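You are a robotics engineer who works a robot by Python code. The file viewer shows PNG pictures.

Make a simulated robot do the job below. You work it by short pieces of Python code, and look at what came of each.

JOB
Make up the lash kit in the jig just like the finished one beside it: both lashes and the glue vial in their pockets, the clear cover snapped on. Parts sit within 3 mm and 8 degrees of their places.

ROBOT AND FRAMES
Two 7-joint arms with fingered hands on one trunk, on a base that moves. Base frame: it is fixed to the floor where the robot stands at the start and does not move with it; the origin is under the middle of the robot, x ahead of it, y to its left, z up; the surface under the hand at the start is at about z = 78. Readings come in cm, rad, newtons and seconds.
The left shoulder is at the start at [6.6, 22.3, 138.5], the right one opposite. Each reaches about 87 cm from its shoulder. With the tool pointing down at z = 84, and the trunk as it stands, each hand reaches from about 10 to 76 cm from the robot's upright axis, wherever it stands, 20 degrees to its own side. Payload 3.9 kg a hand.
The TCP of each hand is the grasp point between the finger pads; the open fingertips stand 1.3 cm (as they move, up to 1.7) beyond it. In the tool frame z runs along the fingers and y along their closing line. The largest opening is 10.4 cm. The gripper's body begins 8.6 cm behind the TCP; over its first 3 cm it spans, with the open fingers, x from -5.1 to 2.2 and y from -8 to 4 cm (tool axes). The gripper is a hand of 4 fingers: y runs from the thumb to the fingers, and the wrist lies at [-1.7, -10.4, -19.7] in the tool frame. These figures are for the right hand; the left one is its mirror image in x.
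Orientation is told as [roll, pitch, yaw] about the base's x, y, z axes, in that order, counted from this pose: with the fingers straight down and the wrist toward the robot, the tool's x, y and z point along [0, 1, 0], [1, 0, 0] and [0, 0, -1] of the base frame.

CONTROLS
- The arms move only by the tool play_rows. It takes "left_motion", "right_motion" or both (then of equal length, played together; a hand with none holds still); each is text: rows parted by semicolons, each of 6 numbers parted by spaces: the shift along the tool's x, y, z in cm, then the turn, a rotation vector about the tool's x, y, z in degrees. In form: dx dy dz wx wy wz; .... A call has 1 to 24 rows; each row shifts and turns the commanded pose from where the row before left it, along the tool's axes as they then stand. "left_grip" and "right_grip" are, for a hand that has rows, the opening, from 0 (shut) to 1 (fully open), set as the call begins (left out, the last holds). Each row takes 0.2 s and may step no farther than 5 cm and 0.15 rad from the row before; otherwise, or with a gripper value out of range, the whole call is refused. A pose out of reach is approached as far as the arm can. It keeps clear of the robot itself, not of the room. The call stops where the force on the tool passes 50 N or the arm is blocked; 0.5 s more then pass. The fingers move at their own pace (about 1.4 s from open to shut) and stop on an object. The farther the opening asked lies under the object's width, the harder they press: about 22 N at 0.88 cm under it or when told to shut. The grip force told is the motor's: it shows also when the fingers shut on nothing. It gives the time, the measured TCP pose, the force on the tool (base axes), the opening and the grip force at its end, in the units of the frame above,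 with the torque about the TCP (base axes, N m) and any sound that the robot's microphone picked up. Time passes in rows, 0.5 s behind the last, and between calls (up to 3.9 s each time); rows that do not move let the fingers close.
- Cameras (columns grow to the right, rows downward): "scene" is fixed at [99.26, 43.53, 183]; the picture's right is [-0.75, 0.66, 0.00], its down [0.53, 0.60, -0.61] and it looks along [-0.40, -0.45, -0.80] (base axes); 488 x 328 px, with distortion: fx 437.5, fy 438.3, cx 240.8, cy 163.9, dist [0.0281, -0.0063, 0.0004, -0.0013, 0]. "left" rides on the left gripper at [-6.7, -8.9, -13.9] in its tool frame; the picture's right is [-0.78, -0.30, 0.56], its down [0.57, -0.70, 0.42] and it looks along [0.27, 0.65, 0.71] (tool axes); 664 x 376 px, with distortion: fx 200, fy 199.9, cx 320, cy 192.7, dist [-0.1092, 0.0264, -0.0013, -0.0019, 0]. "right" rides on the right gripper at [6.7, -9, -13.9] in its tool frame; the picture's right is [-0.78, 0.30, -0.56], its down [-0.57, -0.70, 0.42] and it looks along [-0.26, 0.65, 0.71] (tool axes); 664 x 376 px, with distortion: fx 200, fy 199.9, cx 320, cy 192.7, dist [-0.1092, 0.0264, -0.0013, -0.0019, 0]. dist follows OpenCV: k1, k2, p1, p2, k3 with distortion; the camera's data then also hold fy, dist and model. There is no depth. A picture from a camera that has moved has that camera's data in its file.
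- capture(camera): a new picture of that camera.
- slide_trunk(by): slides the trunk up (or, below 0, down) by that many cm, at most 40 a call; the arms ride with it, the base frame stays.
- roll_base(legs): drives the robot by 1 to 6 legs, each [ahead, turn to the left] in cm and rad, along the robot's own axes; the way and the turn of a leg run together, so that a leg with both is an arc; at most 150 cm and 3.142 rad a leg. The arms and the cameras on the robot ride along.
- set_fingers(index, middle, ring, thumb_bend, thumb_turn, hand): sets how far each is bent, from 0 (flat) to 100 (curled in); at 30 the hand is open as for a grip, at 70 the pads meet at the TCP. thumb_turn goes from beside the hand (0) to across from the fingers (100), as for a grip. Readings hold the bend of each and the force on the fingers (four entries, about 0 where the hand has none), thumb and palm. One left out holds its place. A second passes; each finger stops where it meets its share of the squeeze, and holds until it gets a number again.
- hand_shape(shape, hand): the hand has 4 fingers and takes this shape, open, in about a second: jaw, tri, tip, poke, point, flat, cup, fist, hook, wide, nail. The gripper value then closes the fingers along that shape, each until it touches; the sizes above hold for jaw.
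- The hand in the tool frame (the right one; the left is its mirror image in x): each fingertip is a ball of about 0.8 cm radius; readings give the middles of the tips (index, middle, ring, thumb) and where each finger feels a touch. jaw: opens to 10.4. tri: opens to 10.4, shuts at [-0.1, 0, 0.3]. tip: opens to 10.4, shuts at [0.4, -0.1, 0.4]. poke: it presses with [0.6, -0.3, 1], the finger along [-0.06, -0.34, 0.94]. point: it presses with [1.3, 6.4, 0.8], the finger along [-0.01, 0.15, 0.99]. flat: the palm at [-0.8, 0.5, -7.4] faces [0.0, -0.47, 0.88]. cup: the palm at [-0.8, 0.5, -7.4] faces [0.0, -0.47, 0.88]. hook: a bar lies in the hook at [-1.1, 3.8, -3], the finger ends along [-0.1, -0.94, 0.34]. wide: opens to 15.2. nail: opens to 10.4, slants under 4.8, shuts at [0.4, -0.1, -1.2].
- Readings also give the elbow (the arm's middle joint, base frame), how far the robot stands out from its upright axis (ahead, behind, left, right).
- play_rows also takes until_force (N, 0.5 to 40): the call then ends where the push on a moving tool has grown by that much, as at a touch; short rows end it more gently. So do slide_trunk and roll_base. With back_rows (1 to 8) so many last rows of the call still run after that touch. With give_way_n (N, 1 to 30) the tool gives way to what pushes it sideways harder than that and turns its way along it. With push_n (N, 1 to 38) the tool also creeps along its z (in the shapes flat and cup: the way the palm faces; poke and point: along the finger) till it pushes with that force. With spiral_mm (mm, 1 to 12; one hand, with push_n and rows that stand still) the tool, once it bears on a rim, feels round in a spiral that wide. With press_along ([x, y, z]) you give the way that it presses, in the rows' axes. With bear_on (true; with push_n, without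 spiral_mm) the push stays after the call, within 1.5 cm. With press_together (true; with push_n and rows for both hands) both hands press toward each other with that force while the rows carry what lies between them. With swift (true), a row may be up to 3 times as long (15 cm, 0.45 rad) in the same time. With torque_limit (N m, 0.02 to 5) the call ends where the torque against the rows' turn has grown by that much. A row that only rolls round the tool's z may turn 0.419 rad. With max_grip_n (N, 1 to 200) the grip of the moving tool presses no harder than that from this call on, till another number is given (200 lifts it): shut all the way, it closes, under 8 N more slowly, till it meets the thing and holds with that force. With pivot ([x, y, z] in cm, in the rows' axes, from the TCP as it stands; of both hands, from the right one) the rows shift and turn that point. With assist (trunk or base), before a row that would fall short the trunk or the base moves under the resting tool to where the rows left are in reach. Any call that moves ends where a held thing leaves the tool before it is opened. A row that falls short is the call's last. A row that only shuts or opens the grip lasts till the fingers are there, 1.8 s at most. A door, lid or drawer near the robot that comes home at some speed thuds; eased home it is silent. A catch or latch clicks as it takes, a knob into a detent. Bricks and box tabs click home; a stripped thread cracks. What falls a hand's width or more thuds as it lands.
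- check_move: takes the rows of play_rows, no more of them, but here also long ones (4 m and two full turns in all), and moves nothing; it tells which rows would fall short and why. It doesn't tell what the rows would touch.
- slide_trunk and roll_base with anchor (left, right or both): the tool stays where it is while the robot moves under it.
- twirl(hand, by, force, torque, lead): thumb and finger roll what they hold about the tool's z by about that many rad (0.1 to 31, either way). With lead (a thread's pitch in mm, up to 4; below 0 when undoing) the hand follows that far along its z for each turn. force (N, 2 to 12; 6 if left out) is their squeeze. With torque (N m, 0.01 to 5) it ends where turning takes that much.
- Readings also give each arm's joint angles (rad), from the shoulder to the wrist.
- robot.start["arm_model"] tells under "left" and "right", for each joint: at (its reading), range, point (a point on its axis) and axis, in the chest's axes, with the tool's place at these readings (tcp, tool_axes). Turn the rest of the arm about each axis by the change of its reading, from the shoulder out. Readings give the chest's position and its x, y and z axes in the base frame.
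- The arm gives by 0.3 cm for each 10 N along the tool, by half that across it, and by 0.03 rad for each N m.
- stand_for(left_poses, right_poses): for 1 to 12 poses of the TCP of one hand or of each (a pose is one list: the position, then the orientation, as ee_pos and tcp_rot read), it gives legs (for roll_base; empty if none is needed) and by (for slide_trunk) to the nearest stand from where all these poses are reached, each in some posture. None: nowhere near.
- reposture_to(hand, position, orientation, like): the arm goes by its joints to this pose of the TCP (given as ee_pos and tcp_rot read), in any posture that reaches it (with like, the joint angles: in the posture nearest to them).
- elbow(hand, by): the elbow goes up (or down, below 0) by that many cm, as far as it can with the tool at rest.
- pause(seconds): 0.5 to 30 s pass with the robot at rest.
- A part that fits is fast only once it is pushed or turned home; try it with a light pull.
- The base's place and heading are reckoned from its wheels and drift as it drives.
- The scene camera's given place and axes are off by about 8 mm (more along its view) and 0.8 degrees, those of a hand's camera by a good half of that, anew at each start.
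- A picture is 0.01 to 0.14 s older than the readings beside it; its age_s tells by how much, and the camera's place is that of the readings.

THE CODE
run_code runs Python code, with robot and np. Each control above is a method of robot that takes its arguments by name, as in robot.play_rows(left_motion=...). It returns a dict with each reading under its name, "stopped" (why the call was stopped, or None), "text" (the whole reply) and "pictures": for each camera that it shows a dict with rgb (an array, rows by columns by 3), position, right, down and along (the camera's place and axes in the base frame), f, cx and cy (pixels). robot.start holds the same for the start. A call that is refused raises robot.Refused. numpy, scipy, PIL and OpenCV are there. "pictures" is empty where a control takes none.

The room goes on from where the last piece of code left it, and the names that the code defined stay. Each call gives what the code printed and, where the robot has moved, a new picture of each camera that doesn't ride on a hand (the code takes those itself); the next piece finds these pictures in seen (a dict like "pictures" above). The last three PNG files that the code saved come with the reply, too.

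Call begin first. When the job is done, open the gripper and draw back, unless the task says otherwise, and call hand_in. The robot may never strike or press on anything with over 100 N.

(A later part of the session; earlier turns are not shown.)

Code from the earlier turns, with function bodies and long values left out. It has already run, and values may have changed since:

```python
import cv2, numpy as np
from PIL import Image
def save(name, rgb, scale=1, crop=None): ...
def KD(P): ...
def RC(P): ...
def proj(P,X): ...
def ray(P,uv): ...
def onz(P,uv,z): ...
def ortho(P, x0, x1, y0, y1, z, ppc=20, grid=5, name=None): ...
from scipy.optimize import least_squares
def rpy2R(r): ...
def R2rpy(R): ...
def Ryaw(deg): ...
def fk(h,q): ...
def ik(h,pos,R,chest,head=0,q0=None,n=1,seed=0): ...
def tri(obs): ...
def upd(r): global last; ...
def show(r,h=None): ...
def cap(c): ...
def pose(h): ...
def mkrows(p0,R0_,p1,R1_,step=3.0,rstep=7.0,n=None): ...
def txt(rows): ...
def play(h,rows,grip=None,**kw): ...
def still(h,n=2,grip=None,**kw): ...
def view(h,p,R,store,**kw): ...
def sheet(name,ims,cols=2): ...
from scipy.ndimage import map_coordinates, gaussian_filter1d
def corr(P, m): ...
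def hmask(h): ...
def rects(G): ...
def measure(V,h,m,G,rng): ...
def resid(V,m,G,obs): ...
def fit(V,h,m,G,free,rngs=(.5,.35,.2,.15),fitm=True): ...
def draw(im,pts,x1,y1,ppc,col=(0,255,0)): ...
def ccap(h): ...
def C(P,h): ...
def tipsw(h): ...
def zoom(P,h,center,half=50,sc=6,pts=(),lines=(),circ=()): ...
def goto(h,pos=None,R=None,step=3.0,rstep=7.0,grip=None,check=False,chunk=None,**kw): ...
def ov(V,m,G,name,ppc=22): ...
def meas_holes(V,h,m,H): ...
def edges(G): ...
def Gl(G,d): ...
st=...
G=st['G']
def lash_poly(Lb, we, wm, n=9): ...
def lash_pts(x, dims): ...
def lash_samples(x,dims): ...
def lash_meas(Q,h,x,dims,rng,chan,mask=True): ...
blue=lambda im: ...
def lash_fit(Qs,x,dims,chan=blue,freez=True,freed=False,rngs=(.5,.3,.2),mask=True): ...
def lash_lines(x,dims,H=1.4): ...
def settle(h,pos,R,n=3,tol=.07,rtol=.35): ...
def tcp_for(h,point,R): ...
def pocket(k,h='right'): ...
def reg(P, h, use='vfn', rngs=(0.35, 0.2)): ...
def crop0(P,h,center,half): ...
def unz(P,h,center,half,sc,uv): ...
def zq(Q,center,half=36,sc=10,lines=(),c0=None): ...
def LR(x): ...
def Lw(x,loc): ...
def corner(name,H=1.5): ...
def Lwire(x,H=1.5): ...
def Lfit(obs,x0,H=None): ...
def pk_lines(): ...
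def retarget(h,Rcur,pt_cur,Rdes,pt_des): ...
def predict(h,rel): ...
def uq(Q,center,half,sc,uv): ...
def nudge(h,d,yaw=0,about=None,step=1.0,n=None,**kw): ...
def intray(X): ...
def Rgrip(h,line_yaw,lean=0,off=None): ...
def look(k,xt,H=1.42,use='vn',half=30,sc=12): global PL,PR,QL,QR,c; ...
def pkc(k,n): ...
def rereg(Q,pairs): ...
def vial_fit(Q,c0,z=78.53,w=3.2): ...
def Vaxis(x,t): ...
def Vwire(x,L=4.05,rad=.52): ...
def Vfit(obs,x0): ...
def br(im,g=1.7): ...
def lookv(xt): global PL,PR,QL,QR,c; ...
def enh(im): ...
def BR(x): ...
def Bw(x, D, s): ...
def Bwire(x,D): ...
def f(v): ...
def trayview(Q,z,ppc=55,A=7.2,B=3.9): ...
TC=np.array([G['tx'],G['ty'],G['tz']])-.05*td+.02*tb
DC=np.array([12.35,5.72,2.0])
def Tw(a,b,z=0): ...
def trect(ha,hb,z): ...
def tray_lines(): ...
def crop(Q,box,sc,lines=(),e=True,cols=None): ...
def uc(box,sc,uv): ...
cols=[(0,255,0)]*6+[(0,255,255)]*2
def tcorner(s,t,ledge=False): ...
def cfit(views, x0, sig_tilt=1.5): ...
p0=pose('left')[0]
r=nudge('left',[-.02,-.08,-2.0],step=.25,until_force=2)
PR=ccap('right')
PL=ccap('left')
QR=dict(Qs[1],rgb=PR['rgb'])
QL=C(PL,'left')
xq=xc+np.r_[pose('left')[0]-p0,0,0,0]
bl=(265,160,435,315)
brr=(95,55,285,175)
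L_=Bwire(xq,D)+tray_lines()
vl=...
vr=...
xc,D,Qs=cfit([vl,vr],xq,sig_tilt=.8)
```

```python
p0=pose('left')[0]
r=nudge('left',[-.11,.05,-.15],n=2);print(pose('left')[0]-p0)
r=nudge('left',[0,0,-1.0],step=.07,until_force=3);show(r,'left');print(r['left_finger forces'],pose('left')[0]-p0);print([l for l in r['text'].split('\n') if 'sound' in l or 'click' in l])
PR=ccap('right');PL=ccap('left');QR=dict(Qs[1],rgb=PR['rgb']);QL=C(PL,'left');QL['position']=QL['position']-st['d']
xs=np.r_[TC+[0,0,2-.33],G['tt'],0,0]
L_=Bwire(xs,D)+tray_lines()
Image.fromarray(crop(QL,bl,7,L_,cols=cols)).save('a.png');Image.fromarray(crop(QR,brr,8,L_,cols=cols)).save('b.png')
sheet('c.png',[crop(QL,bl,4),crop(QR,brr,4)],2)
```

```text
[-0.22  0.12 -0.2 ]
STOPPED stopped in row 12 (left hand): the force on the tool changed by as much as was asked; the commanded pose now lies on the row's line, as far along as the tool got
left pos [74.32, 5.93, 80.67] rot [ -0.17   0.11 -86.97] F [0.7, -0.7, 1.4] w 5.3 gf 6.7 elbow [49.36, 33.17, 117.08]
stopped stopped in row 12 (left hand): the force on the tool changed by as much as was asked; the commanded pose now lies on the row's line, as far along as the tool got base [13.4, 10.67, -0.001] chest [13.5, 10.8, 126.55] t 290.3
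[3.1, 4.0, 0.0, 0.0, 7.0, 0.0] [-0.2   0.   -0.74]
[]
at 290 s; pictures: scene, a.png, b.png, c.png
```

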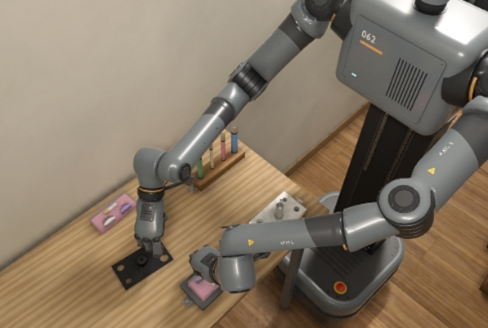

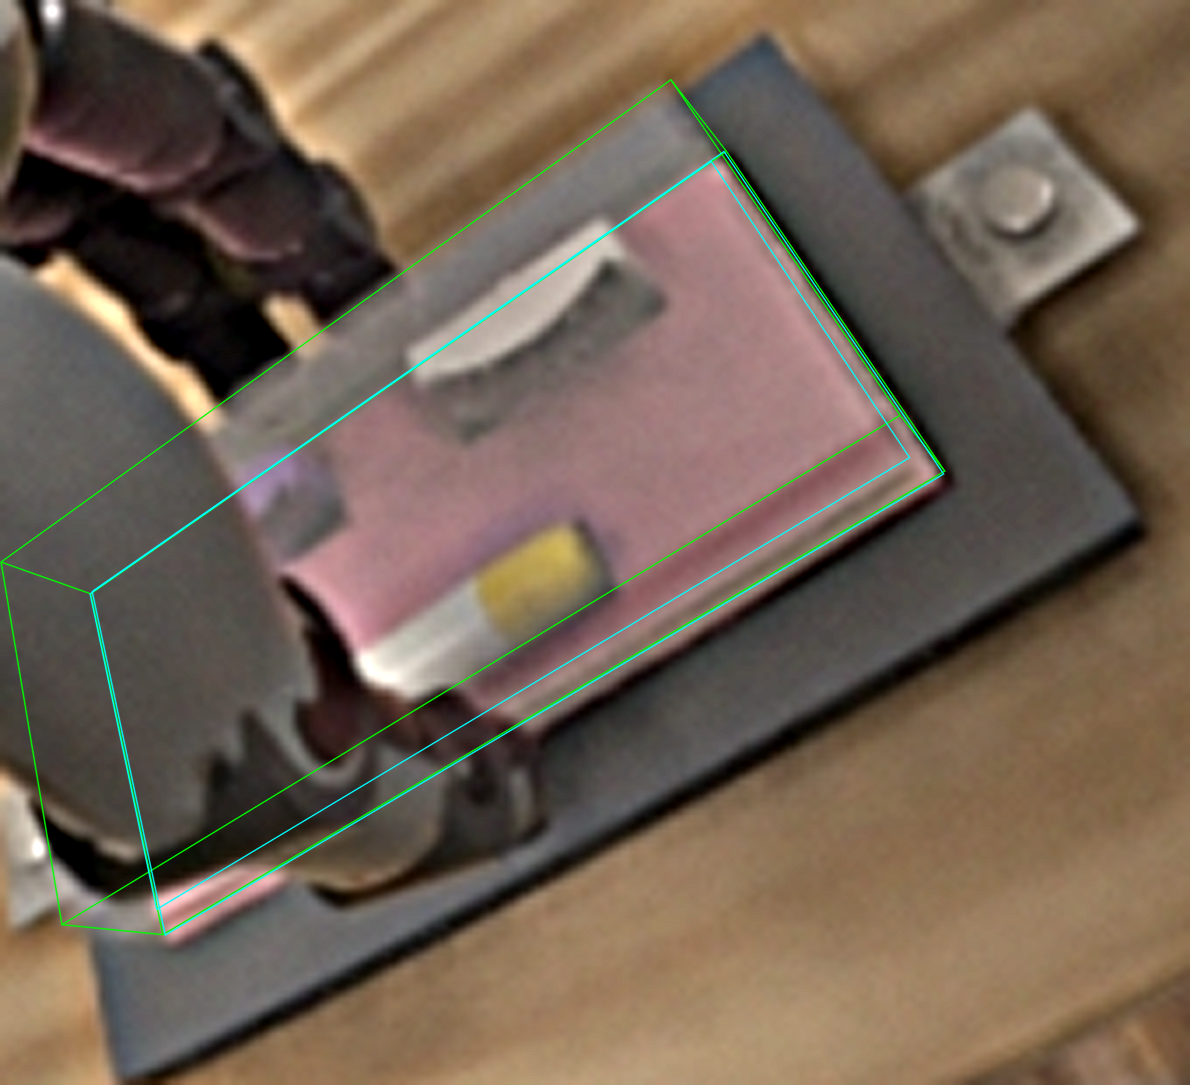

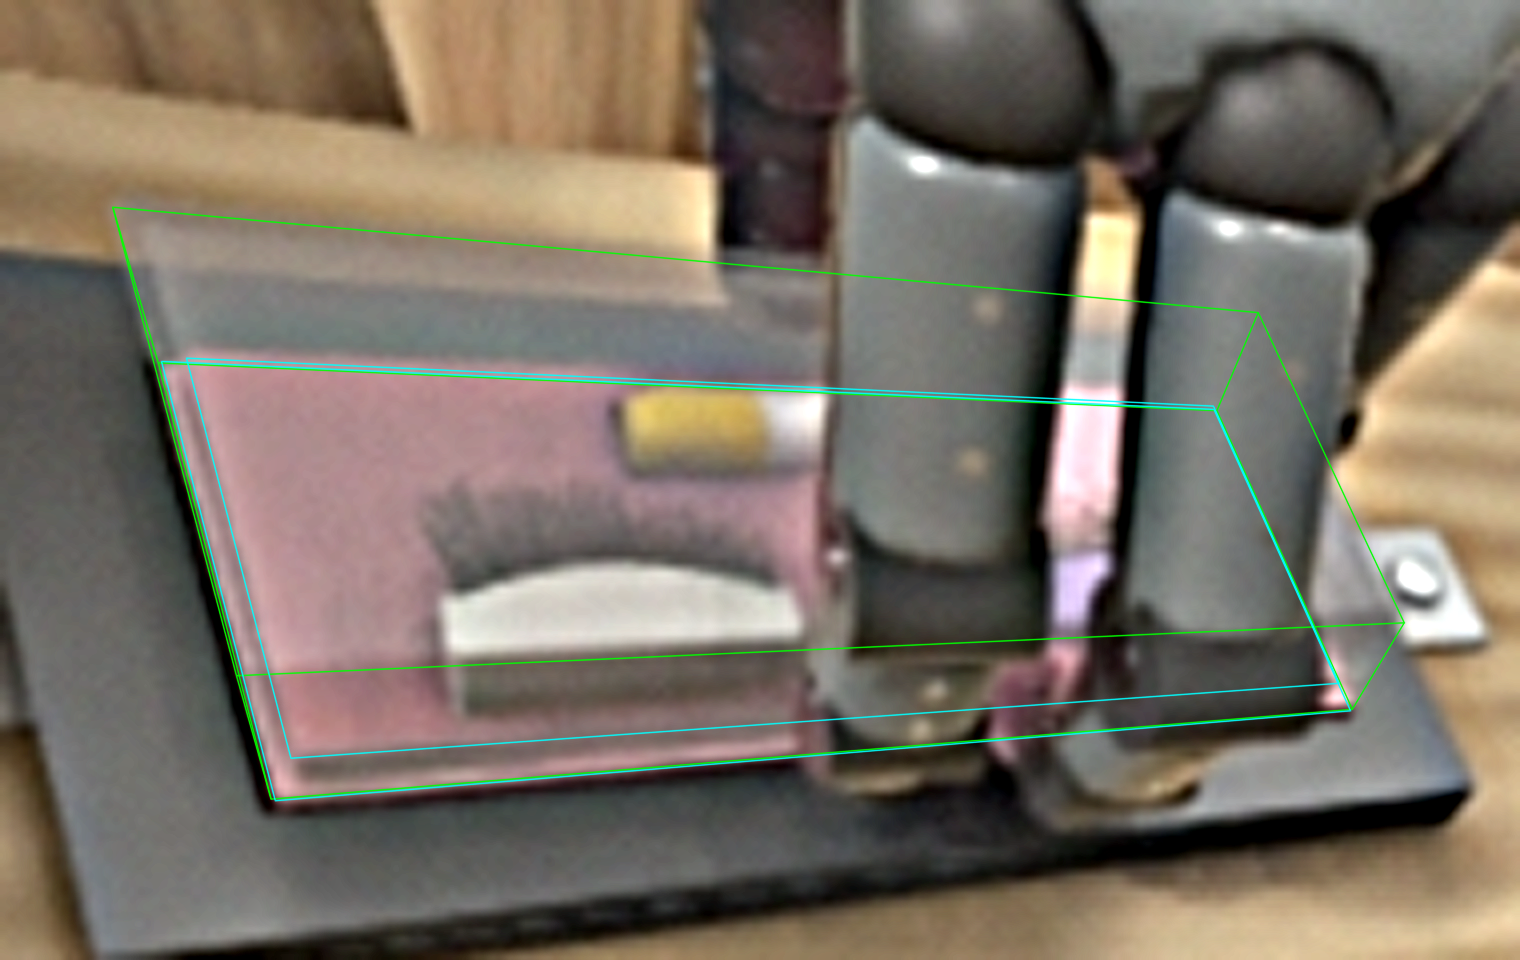

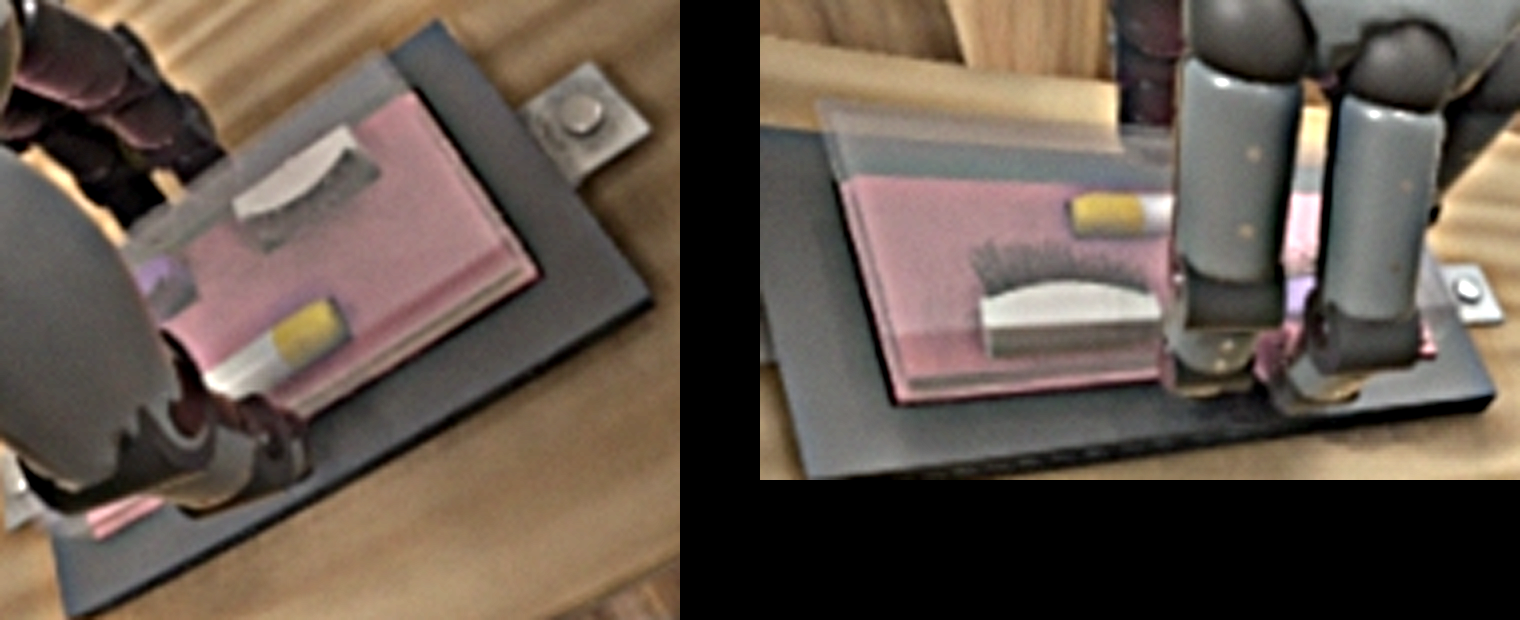

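```python
p0=pose('left')[0]
r=still('left',8,push_n=8);print(r['text']);print(pose('left')[0]-p0)
PR2=ccap('right');QR2=dict(QR,rgb=PR2['rgb'])
sheet('c.png',[crop(QR,brr,6),crop(QR2,brr,6)],1)
```

```text
time_s: 292.1
left_ee_pos: [74.46, 6.04, 80.73]
left_tcp_rot: [-0.001, 0.001, -1.516]
left_wrist_force: [0.0, -0.6, 8.0]
left_mean force: [-0.08, 0.06, 6.43]
left_wrist_torque: [0.01, 0.02, -0.02]
left_width: 5.3
left_gripper_force: 7.5
left_shape: tri
left_bend: [51.0, 51.0, 100.0, 48.0, 100.0]
left_finger forces: [3.2, 4.2, 0.0, 0.1, 7.4, 0.0]
left_fingertips: [[-1.07, 3.21, 0.48], [1.12, 3.33, 0.44], [3.01, -0.43, -6.44], [-0.07, -3.71, 0.25]]
left_touch: [[-0.95, 2.62, 0.42], [1.11, 2.71, 0.35], -, [0.07, -3.12, 0.27]]
left_joint angles: [1.185, 0.297, -1.456, 0.867, 2.007, -0.754, -1.051]
left_elbow: [49.22, 32.9, 116.81]
right_ee_pos: [79.85, -8.82, 83.24]
right_tcp_rot: [-0.004, -0.001, 0.692]
right_wrist_force: [-0.9, -0.4, -0.1]
right_mean force: [-0.05, 0.13, -0.05]
right_wrist_torque: [0.01, 0.0, 0.0]
right_width: 2.23
right_gripper_force: 0.0
right_shape: nail
right_bend: [72.0, 93.0, 95.0, 50.0, 100.0]
right_finger forces: [0.0, 0.1, 0.1, 0.0, 0.0, 0.0]
right_fingertips: [[0.94, 1.84, -1.1], [-1.09, -0.3, -4.63], [-3.06, -0.7, -5.59], [0.03, -2.03, -1.29]]
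right_joint angles: [0.511, 0.426, -0.363, 1.278, 0.81, -1.023, -0.415]
right_elbow: [38.27, -20.76, 105.03]
left joints allow a turn about the tool's z of: [0.175, -0.175]
trunk travel left (down, up): [-71.9, 22.1]
robot x, y, heading: [13.4, 10.67, -0.001]
stands out: [72.0, 23.9, 30.0, 39.2]
chest position: [13.46, 10.78, 126.56]
chest axes: [[1.0, 0.0014, 0.0007], [-0.0014, 1.0, 0.0], [-0.0007, 0.0, 1.0]]
stops so far: 1
[0.14 0.11 0.06]
at 292 s; pictures: scene, c.png
```

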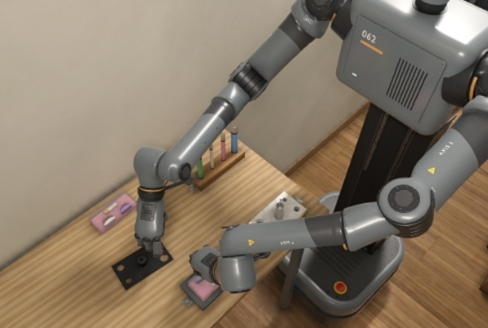

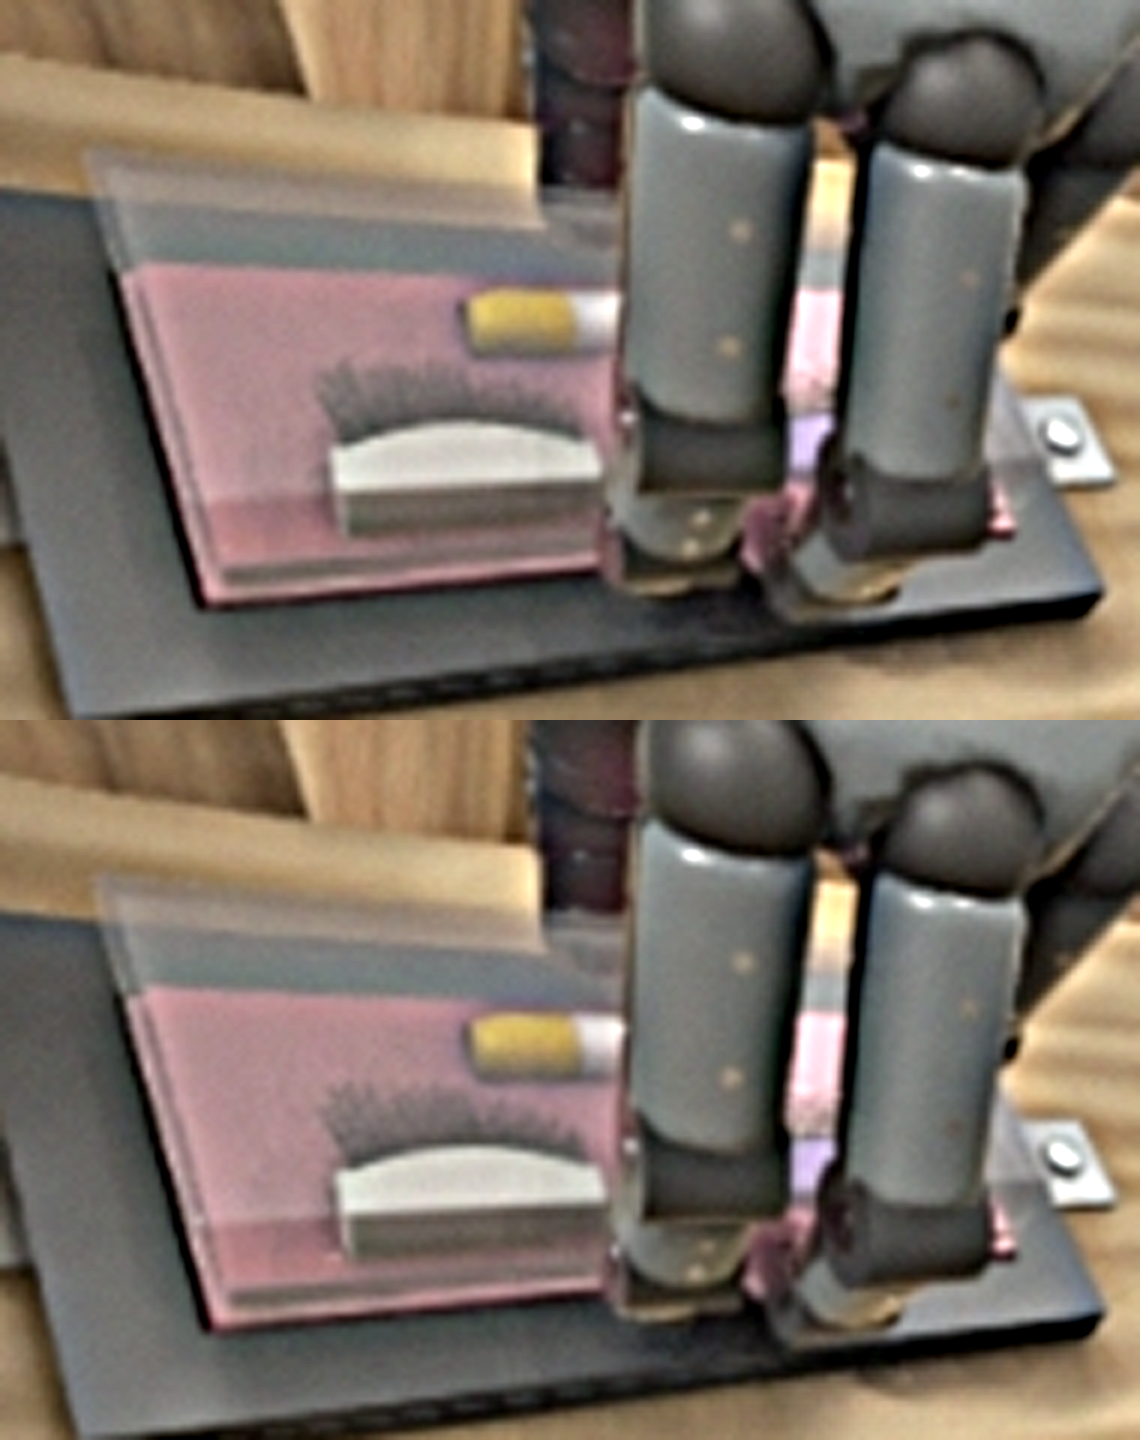

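```python
def sounds(r): return [l for l in r['text'].split('\n') if any(w in l.lower() for w in('sound','click','snap','heard','thud','crack'))]
r=still('left',5,grip=.72);print(sounds(r))
r=nudge('left',[0,0,4.5],step=.8)
Rq=Ryaw(-45);pc=TC+st['d']
r=goto('left',[pc[0],pc[1],85.5],Rq,rstep=5)
r=still('left',8,grip=0.0,max_grip_n=12);print(r['left_fingertips'],r['left_gripper_force'])
PR0=ccap('right')
tips=np.array(r['left_fingertips'])[[0,1,3]].mean(0);pt=pc-Rq@np.array([tips[0],tips[1],0]);pt[2]=83.0
print(settle('left',pt,Rq,n=2,tol=.15))
r=nudge('left',[0,0,-1.6],step=.1,until_force=2.5);show(r,'left');print(r['left_finger forces'],sounds(r))
for F in(8,12,16):
    r=still('left',8,push_n=F);print(F,r['left_ee_pos'],r['left_wrist_force'],r.get('left_mean force'),r['left_finger forces'],sounds(r),r['stopped'])
    if sounds(r): break
PR2=ccap('right')
sheet('c.png',[crop(dict(QR,rgb=PR0['rgb']),brr,6),crop(dict(QR,rgb=PR2['rgb']),brr,6)],1)
```

```text
[]
[[-0.65, 0.34, 0.43], [1.09, 0.25, 0.23], [3.02, -0.43, -6.4], [0.03, -0.54, 0.21]] 11.6
[-0.03  0.08  0.  ]
STOPPED stopped in row 7 (left hand): the force on the tool changed by as much as was asked; the commanded pose now lies on the row's line, as far along as the tool got
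left pos [74.1, 6.23, 82.53] rot [ -0.34   0.11 -44.92] F [-0.2, -0.1, 0.5] w 0.0 gf 12.1 elbow [49.72, 39.12, 119.81]
stopped stopped in row 7 (left hand): the force on the tool changed by as much as was asked; the commanded pose now lies on the row's line, as far along as the tool got base [13.4, 10.67, -0.001] chest [13.55, 10.71, 126.71] t 306.6
[0.1, 0.1, 0.0, 0.0, 0.0, 0.0] []
8 [74.1, 6.2, 82.5] [1.2, -0.3, 8.5] [-0.63, 1.21, 6.91] [0.0, 0.1, 0.0, 0.1, 0.0, 0.0] [] None
12 [74.11, 6.18, 82.49] [0.5, 1.3, 10.7] [-0.19, 1.51, 11.55] [0.1, 0.1, 0.0, 0.1, 17.8, 0.0] [] None
16 [74.12, 6.14, 82.58] [-0.6, 1.6, 16.6] [-0.67, 2.07, 15.12] [0.0, 0.0, 0.0, 0.0, 21.8, 0.0] [] None
at 312 s; pictures: scene, c.png
```

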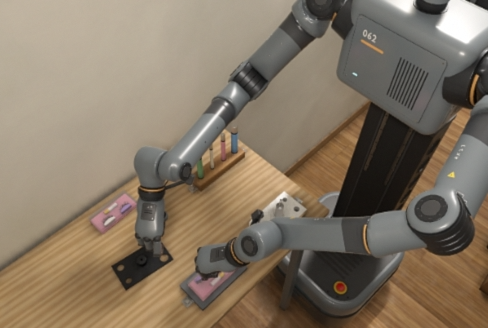

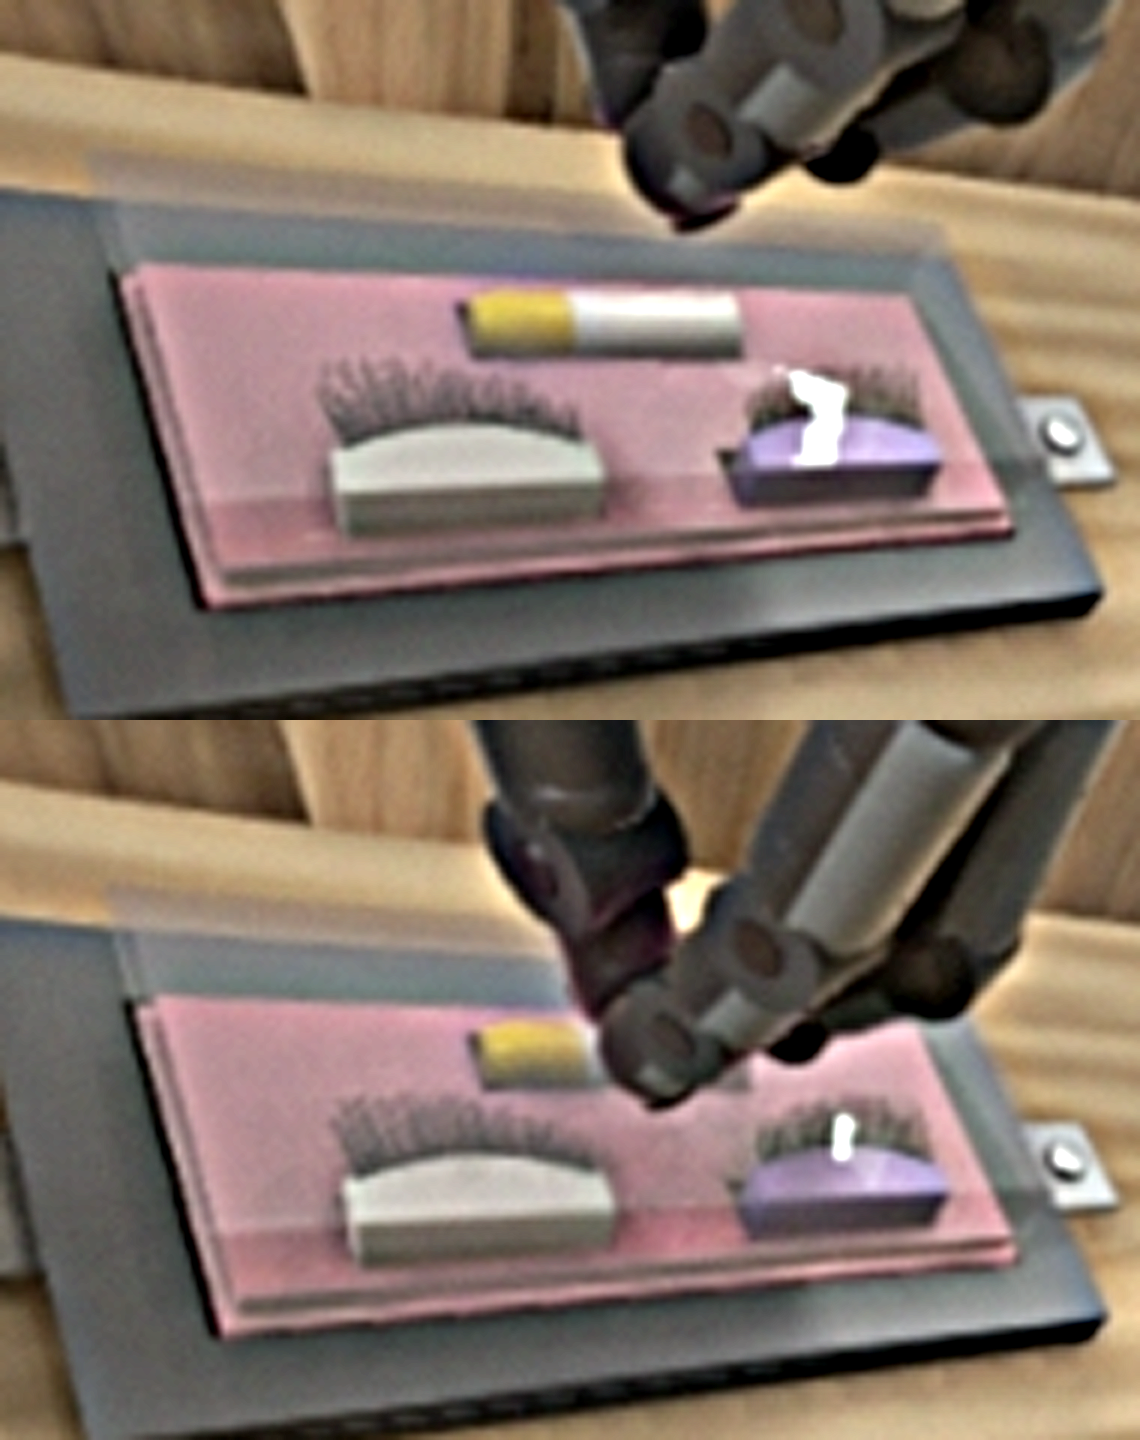

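```python
k0=set(robot.start.keys())
for F in(20,24,28):
    r=still('left',8,push_n=F);print(F,r['left_ee_pos'],r['left_wrist_force'],r.get('left_mean force'),r['left_finger forces'],r['left_fingertips'],sounds(r),r['stopped'],set(r.keys())-k0)
    if sounds(r): break
print(r['text'])
PR3=ccap('right')
sheet('c.png',[crop(dict(QR,rgb=PR2['rgb']),brr,6),crop(dict(QR,rgb=PR3['rgb']),brr,6)],1)
```

```text
20 [74.14, 6.12, 82.57] [-3.0, 2.8, 19.0] [-2.1, 2.39, 19.6] [0.0, 0.1, 0.0, 0.1, 25.5, 0.1] [[-0.65, 0.34, 0.43], [1.09, 0.25, 0.23], [3.02, -0.43, -6.4], [0.13, -0.52, 0.21]] [] None {"left joints allow a turn about the tool's z of", 'stops so far', 'left_touch', 'left_mean force', 'right_mean force'}
24 [74.14, 6.11, 82.56] [-3.1, 3.0, 24.7] [-2.74, 2.87, 23.71] [0.0, 0.0, 0.1, 0.0, 30.1, 0.1] [[-0.65, 0.34, 0.43], [1.09, 0.25, 0.23], [3.02, -0.43, -6.4], [0.13, -0.52, 0.21]] [] None {"left joints allow a turn about the tool's z of", 'stops so far', 'left_touch', 'left_mean force', 'right_mean force'}
28 [74.15, 6.11, 82.56] [-4.0, 3.5, 27.3] [-3.62, 3.44, 26.87] [0.1, 0.0, 0.1, 0.0, 33.2, 0.1] [[-0.65, 0.34, 0.43], [1.09, 0.25, 0.23], [3.02, -0.43, -6.4], [0.13, -0.52, 0.21]] [] None {"left joints allow a turn about the tool's z of", 'stops so far', 'left_touch', 'left_mean force', 'right_mean force'}
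time_s: 317.4
left_ee_pos: [74.15, 6.11, 82.56]
left_tcp_rot: [-0.004, -0.007, -0.785]
left_wrist_force: [-4.0, 3.5, 27.3]
left_mean force: [-3.62, 3.44, 26.87]
left_wrist_torque: [0.09, 0.25, -0.03]
left_width: 0.0
left_gripper_force: 11.7
left_shape: tri
left_bend: [71.0, 72.0, 100.0, 70.0, 100.0]
left_finger forces: [0.1, 0.0, 0.1, 0.0, 33.2, 0.1]
left_fingertips: [[-0.65, 0.34, 0.43], [1.09, 0.25, 0.23], [3.02, -0.43, -6.4], [0.13, -0.52, 0.21]]
left_touch: [-, -, -, [-0.18, -0.55, 0.88]]
left_joint angles: [1.244, 0.511, -1.806, 1.356, 0.808, -0.389, 0.902]
left_elbow: [49.62, 38.71, 119.7]
right_ee_pos: [79.61, -8.69, 83.5]
right_tcp_rot: [-0.008, -0.004, 0.693]
right_wrist_force: [0.4, 0.3, 0.4]
right_mean force: [0.34, -0.06, -0.29]
right_wrist_torque: [0.0, -0.01, 0.01]
right_width: 2.23
right_gripper_force: 0.1
right_shape: nail
right_bend: [72.0, 93.0, 95.0, 50.0, 100.0]
right_finger forces: [0.0, 0.0, 0.1, 0.0, 0.0, 0.0]
right_fingertips: [[0.94, 1.84, -1.1], [-1.09, -0.3, -4.63], [-3.06, -0.7, -5.59], [0.03, -2.03, -1.29]]
right_joint angles: [0.511, 0.424, -0.363, 1.276, 0.81, -1.021, -0.415]
right_elbow: [37.93, -21.06, 104.74]
left joints allow a turn about the tool's z of: [0.175, -1.745]
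trunk travel left (down, up): [-72.0, 22.0]
robot x, y, heading: [13.4, 10.67, -0.001]
stands out: [71.8, 23.9, 35.9, 39.1]
chest position: [13.03, 10.78, 126.8]
chest axes: [[1.0, 0.0015, 0.0039], [-0.0015, 1.0, -0.0008], [-0.0039, 0.0008, 1.0]]
stops so far: 1
at 317 s; pictures: scene, c.png
```

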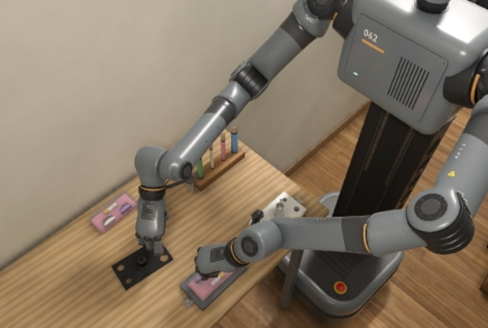

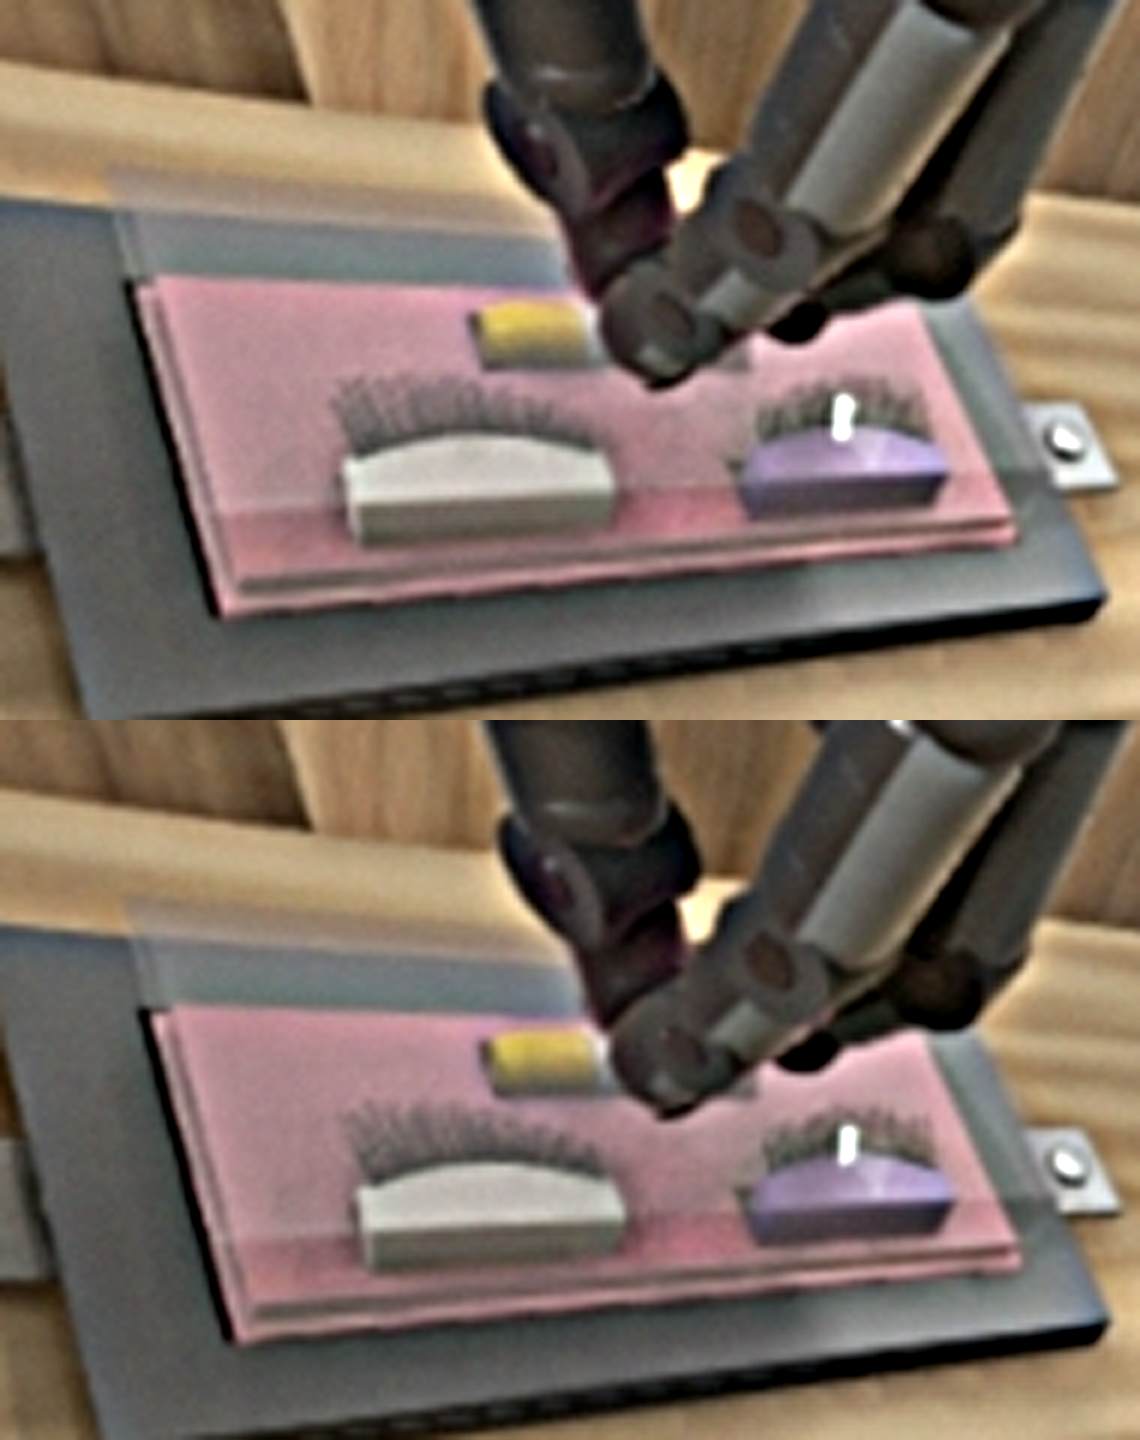

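```python
r=nudge('left',[0,0,3.5],step=.7);show(r,'left')
PR4=ccap('right')
def strip(P,box,sc): return crop(dict(QR,rgb=P['rgb']),box,sc)
b1=(102,72,162,122);b2=(120,130,180,165);b3=(225,115,280,155)
sheet('c.png',[strip(P,b,9) for P in(PR0,PR4) for b in(b1,b2,b3)],3)
# edge shift measure
def edge_row(P,x0,x1,y0,y1,ch,sign):
    f=P['rgb'].astype(float);g=ch(f)[y0:y1,x0:x1].mean(1);t=np.arange(0,len(g)-1,.05);gi=gaussian_filter1d(np.interp(t,np.arange(len(g)),g),10,order=1)*sign;return y0+t[np.argmax(gi)]
for nm,P in(('before',PR0),('after',PR4)):
    print(nm,'cover top far edge',[round(edge_row(P,x,x+8,y,y+12,lambda f:f[...,2]-.6*f[...,0],1),2) for x,y in((120,76),(140,78),(165,80))],'deck far edge',[round(edge_row(P,x,x+8,y,y+12,lambda f:f[...,0]-f[...,1],1),2) for x,y in((125,94),(140,94),(160,95))])
```

```text
left pos [74.03, 6.18, 84.37] rot [ -0.34   0.23 -44.75] F [0.4, 0.2, -0.1] w 0.0 gf 11.9 elbow [50.09, 39.4, 121.35]
stopped None base [13.4, 10.67, -0.001] chest [13.49, 10.77, 126.73] t 318.8
before cover top far edge [np.float64(81.25), np.float64(84.25), np.float64(90.0)] deck far edge [np.float64(99.05), np.float64(99.6), np.float64(100.35)]
after cover top far edge [np.float64(81.75), np.float64(84.45), np.float64(90.05)] deck far edge [np.float64(98.95), np.float64(99.65), np.float64(100.65)]
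at 319 s; pictures: scene, c.png
```

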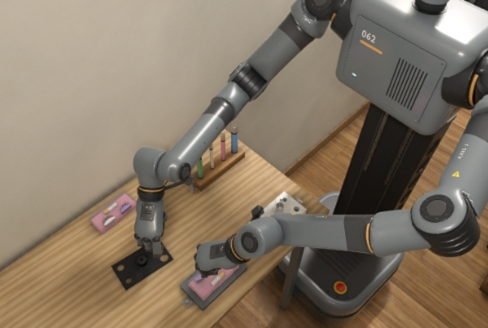

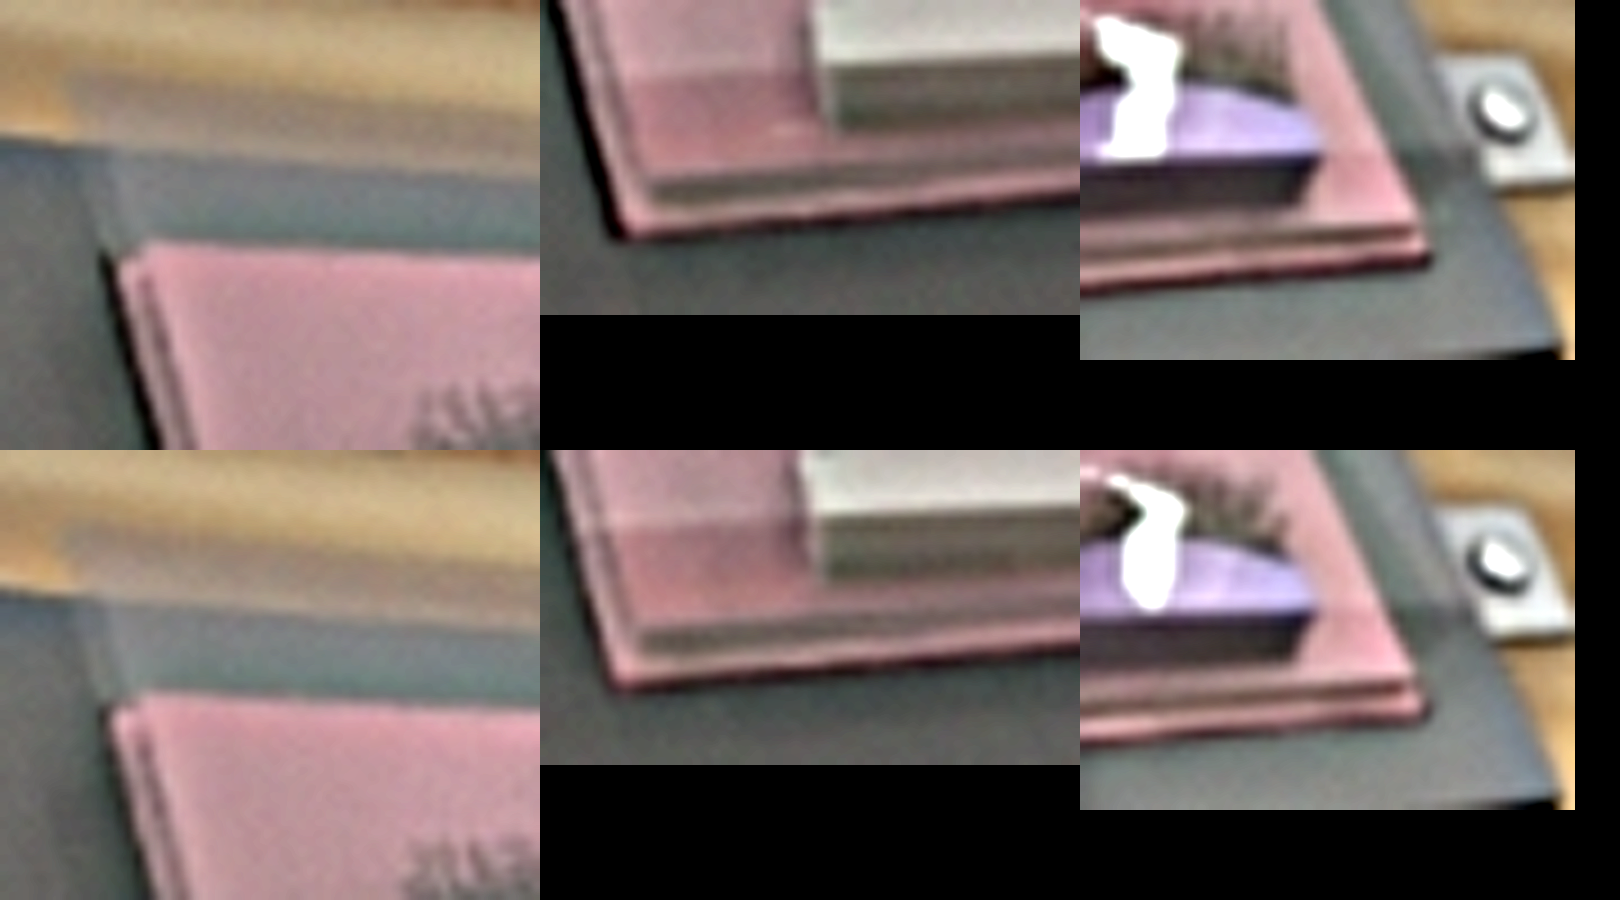

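```python
r=nudge('left',[0,0,1.5])
r=still('left',7,grip=.74,max_grip_n=7)
Rp=Ryaw(G['tt']-90)
goto('left',[74.42,6.0,85],Rp,rstep=5);print(settle('left',np.array([74.42,6.0,83.0]),Rp,n=2,tol=.12))
r=nudge('left',[0,0,-2.2],step=.25,until_force=2.5);show(r,'left')
r=still('left',10,grip=.3,max_grip_n=7);show(r,'left');print(r['left_finger forces'],r['left_mean force'])
PA=ccap('right')
r=nudge('left',[0,0,.4],step=.04,until_force=3);show(r,'left');print(sounds(r))
r=still('left',3);print(r['left_mean force'],r['left_ee_pos'])
PB=ccap('right')
sheet('c.png',[strip(P,brr,6) for P in(PA,PB)],1)
```

```text
[-0.07  0.09  0.02]
left pos [74.21, 6.12, 80.85] rot [ -0.23   0.06 -86.97] F [-0.8, 0.2, -1.1] w 7.58 gf 0.1 elbow [49.23, 33.87, 116.54]
stopped None base [13.4, 10.67, -0.001] chest [13.47, 10.77, 126.75] t 328.0
left pos [74.21, 6.11, 80.86] rot [ -0.23   0.17 -86.97] F [1.0, -1.0, 1.2] w 5.37 gf 6.9 elbow [48.97, 33.7, 116.94]
stopped None base [13.4, 10.67, -0.001] chest [13.48, 10.76, 126.75] t 330.8
[3.0, 4.2, 0.0, 0.0, 7.1, 0.1] [-0.01, -0.07, 0.16]
left pos [74.29, 6.13, 81.26] rot [ -0.29   0.17 -87.03] F [-1.1, 1.0, -0.5] w 5.36 gf 6.5 elbow [49.63, 33.58, 117.31]
stopped None base [13.4, 10.67, -0.001] chest [13.51, 10.82, 126.84] t 333.2
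[]
[-0.41, 0.01, -0.51] [74.28, 6.12, 81.3]
at 334 s; pictures: scene, c.png
```

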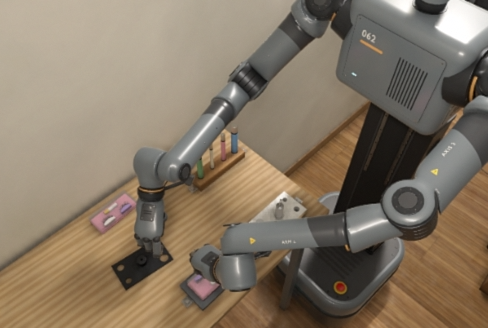

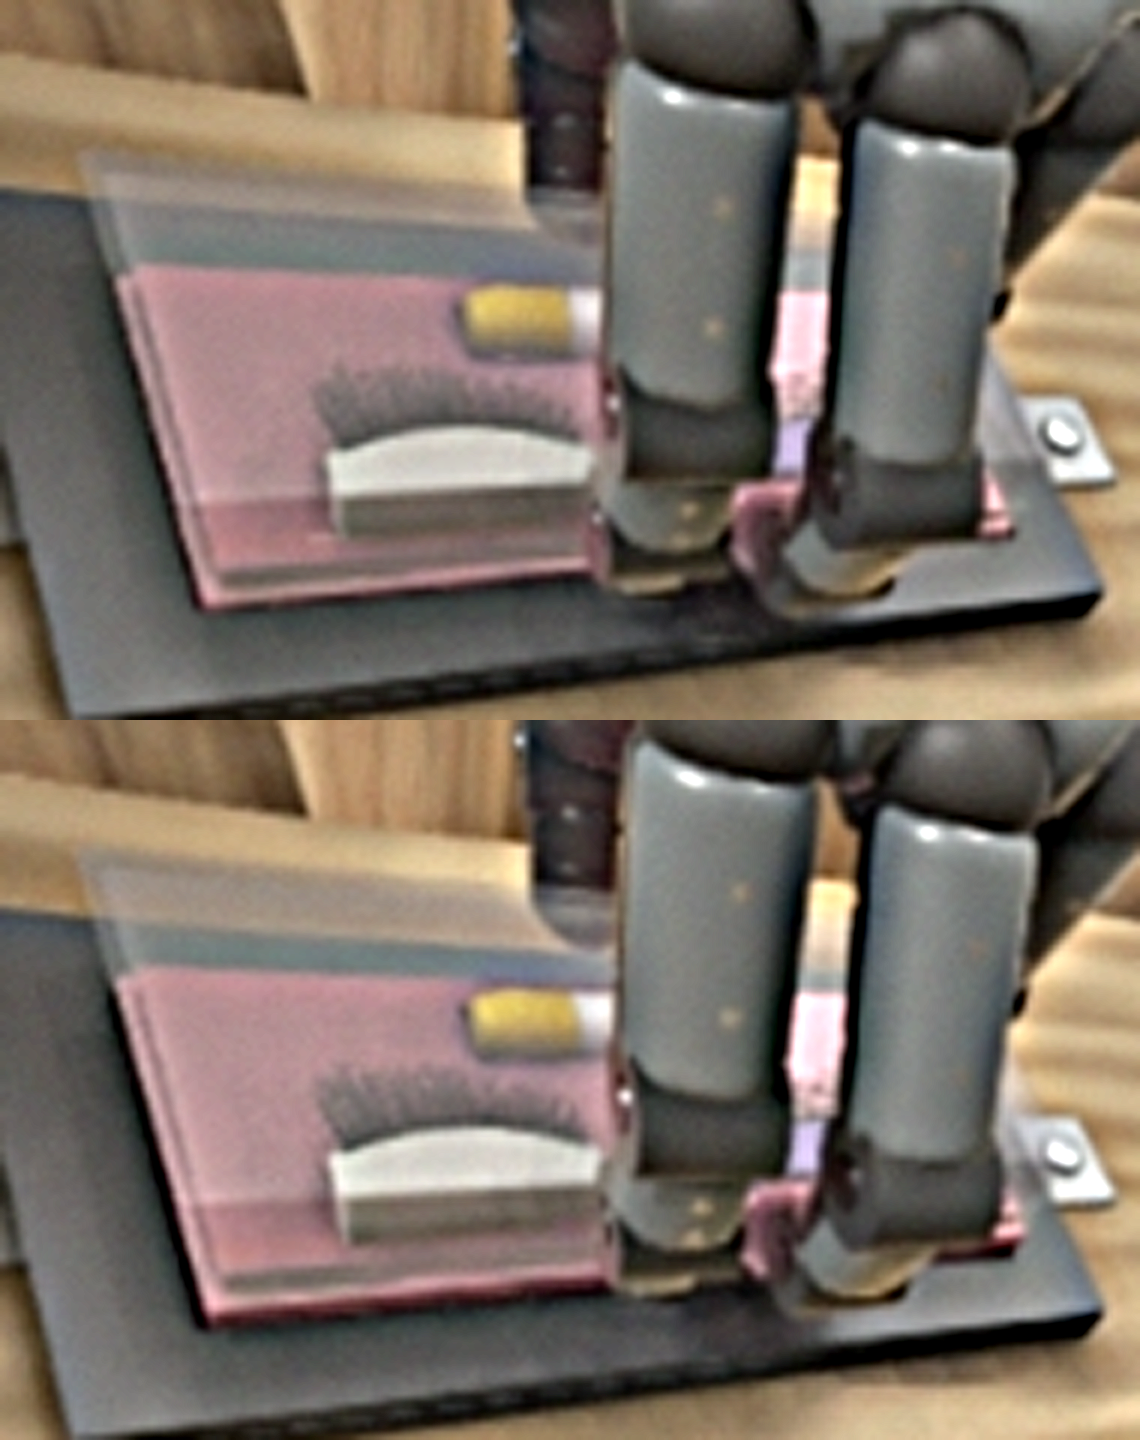

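```python
r=nudge('left',[-.04,0,-.7],step=.05,until_force=3);show(r,'left');print(sounds(r))
r=still('left',4,push_n=4);print(r['left_ee_pos'],r['left_mean force'])
r=still('left',5,grip=.72)
r=nudge('left',[0,0,5],step=.8);show(r,'left')
PB=ccap('right')
sheet('c.png',[strip(P,brr,6) for P in(PR4,PB)],1)
for nm,P in(('before pull',PR4),('now',PB)):
    print(nm,'cover top far edge',[round(float(edge_row(P,x,x+8,y,y+12,lambda f:f[...,2]-.6*f[...,0],1)),2) for x,y in((120,76),(140,78),(165,80))],'deck far edge',[round(float(edge_row(P,x,x+8,y,y+12,lambda f:f[...,0]-f[...,1],1)),2) for x,y in((125,94),(140,94),(160,95),(228,98))])
```

```text
STOPPED stopped in row 7 (left hand): the force on the tool changed by as much as was asked; the commanded pose now lies on the row's line, as far along as the tool got
left pos [74.25, 6.0, 81.21] rot [ -0.23  -0.06 -86.97] F [0.3, -0.1, 1.3] w 5.35 gf 7.1 elbow [49.4, 33.5, 117.08]
stopped stopped in row 7 (left hand): the force on the tool changed by as much as was asked; the commanded pose now lies on the row's line, as far along as the tool got base [13.4, 10.67, -0.001] chest [13.47, 10.8, 126.84] t 336.0
[]
[74.28, 6.14, 81.11] [-0.55, 0.33, 2.48]
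left pos [74.28, 6.09, 85.96] rot [ -0.23   0.17 -86.86] F [-0.4, 0.0, -0.4] w 7.72 gf 0.1 elbow [50.43, 36.82, 120.1]
stopped None base [13.4, 10.67, -0.001] chest [13.56, 10.72, 126.82] t 341.3
before pull cover top far edge [81.75, 84.45, 90.05] deck far edge [98.95, 99.65, 100.65, 103.65]
now cover top far edge [79.85, 82.55, 90.15] deck far edge [99.1, 99.65, 100.55, 103.6]
at 341 s; pictures: scene, c.png
```

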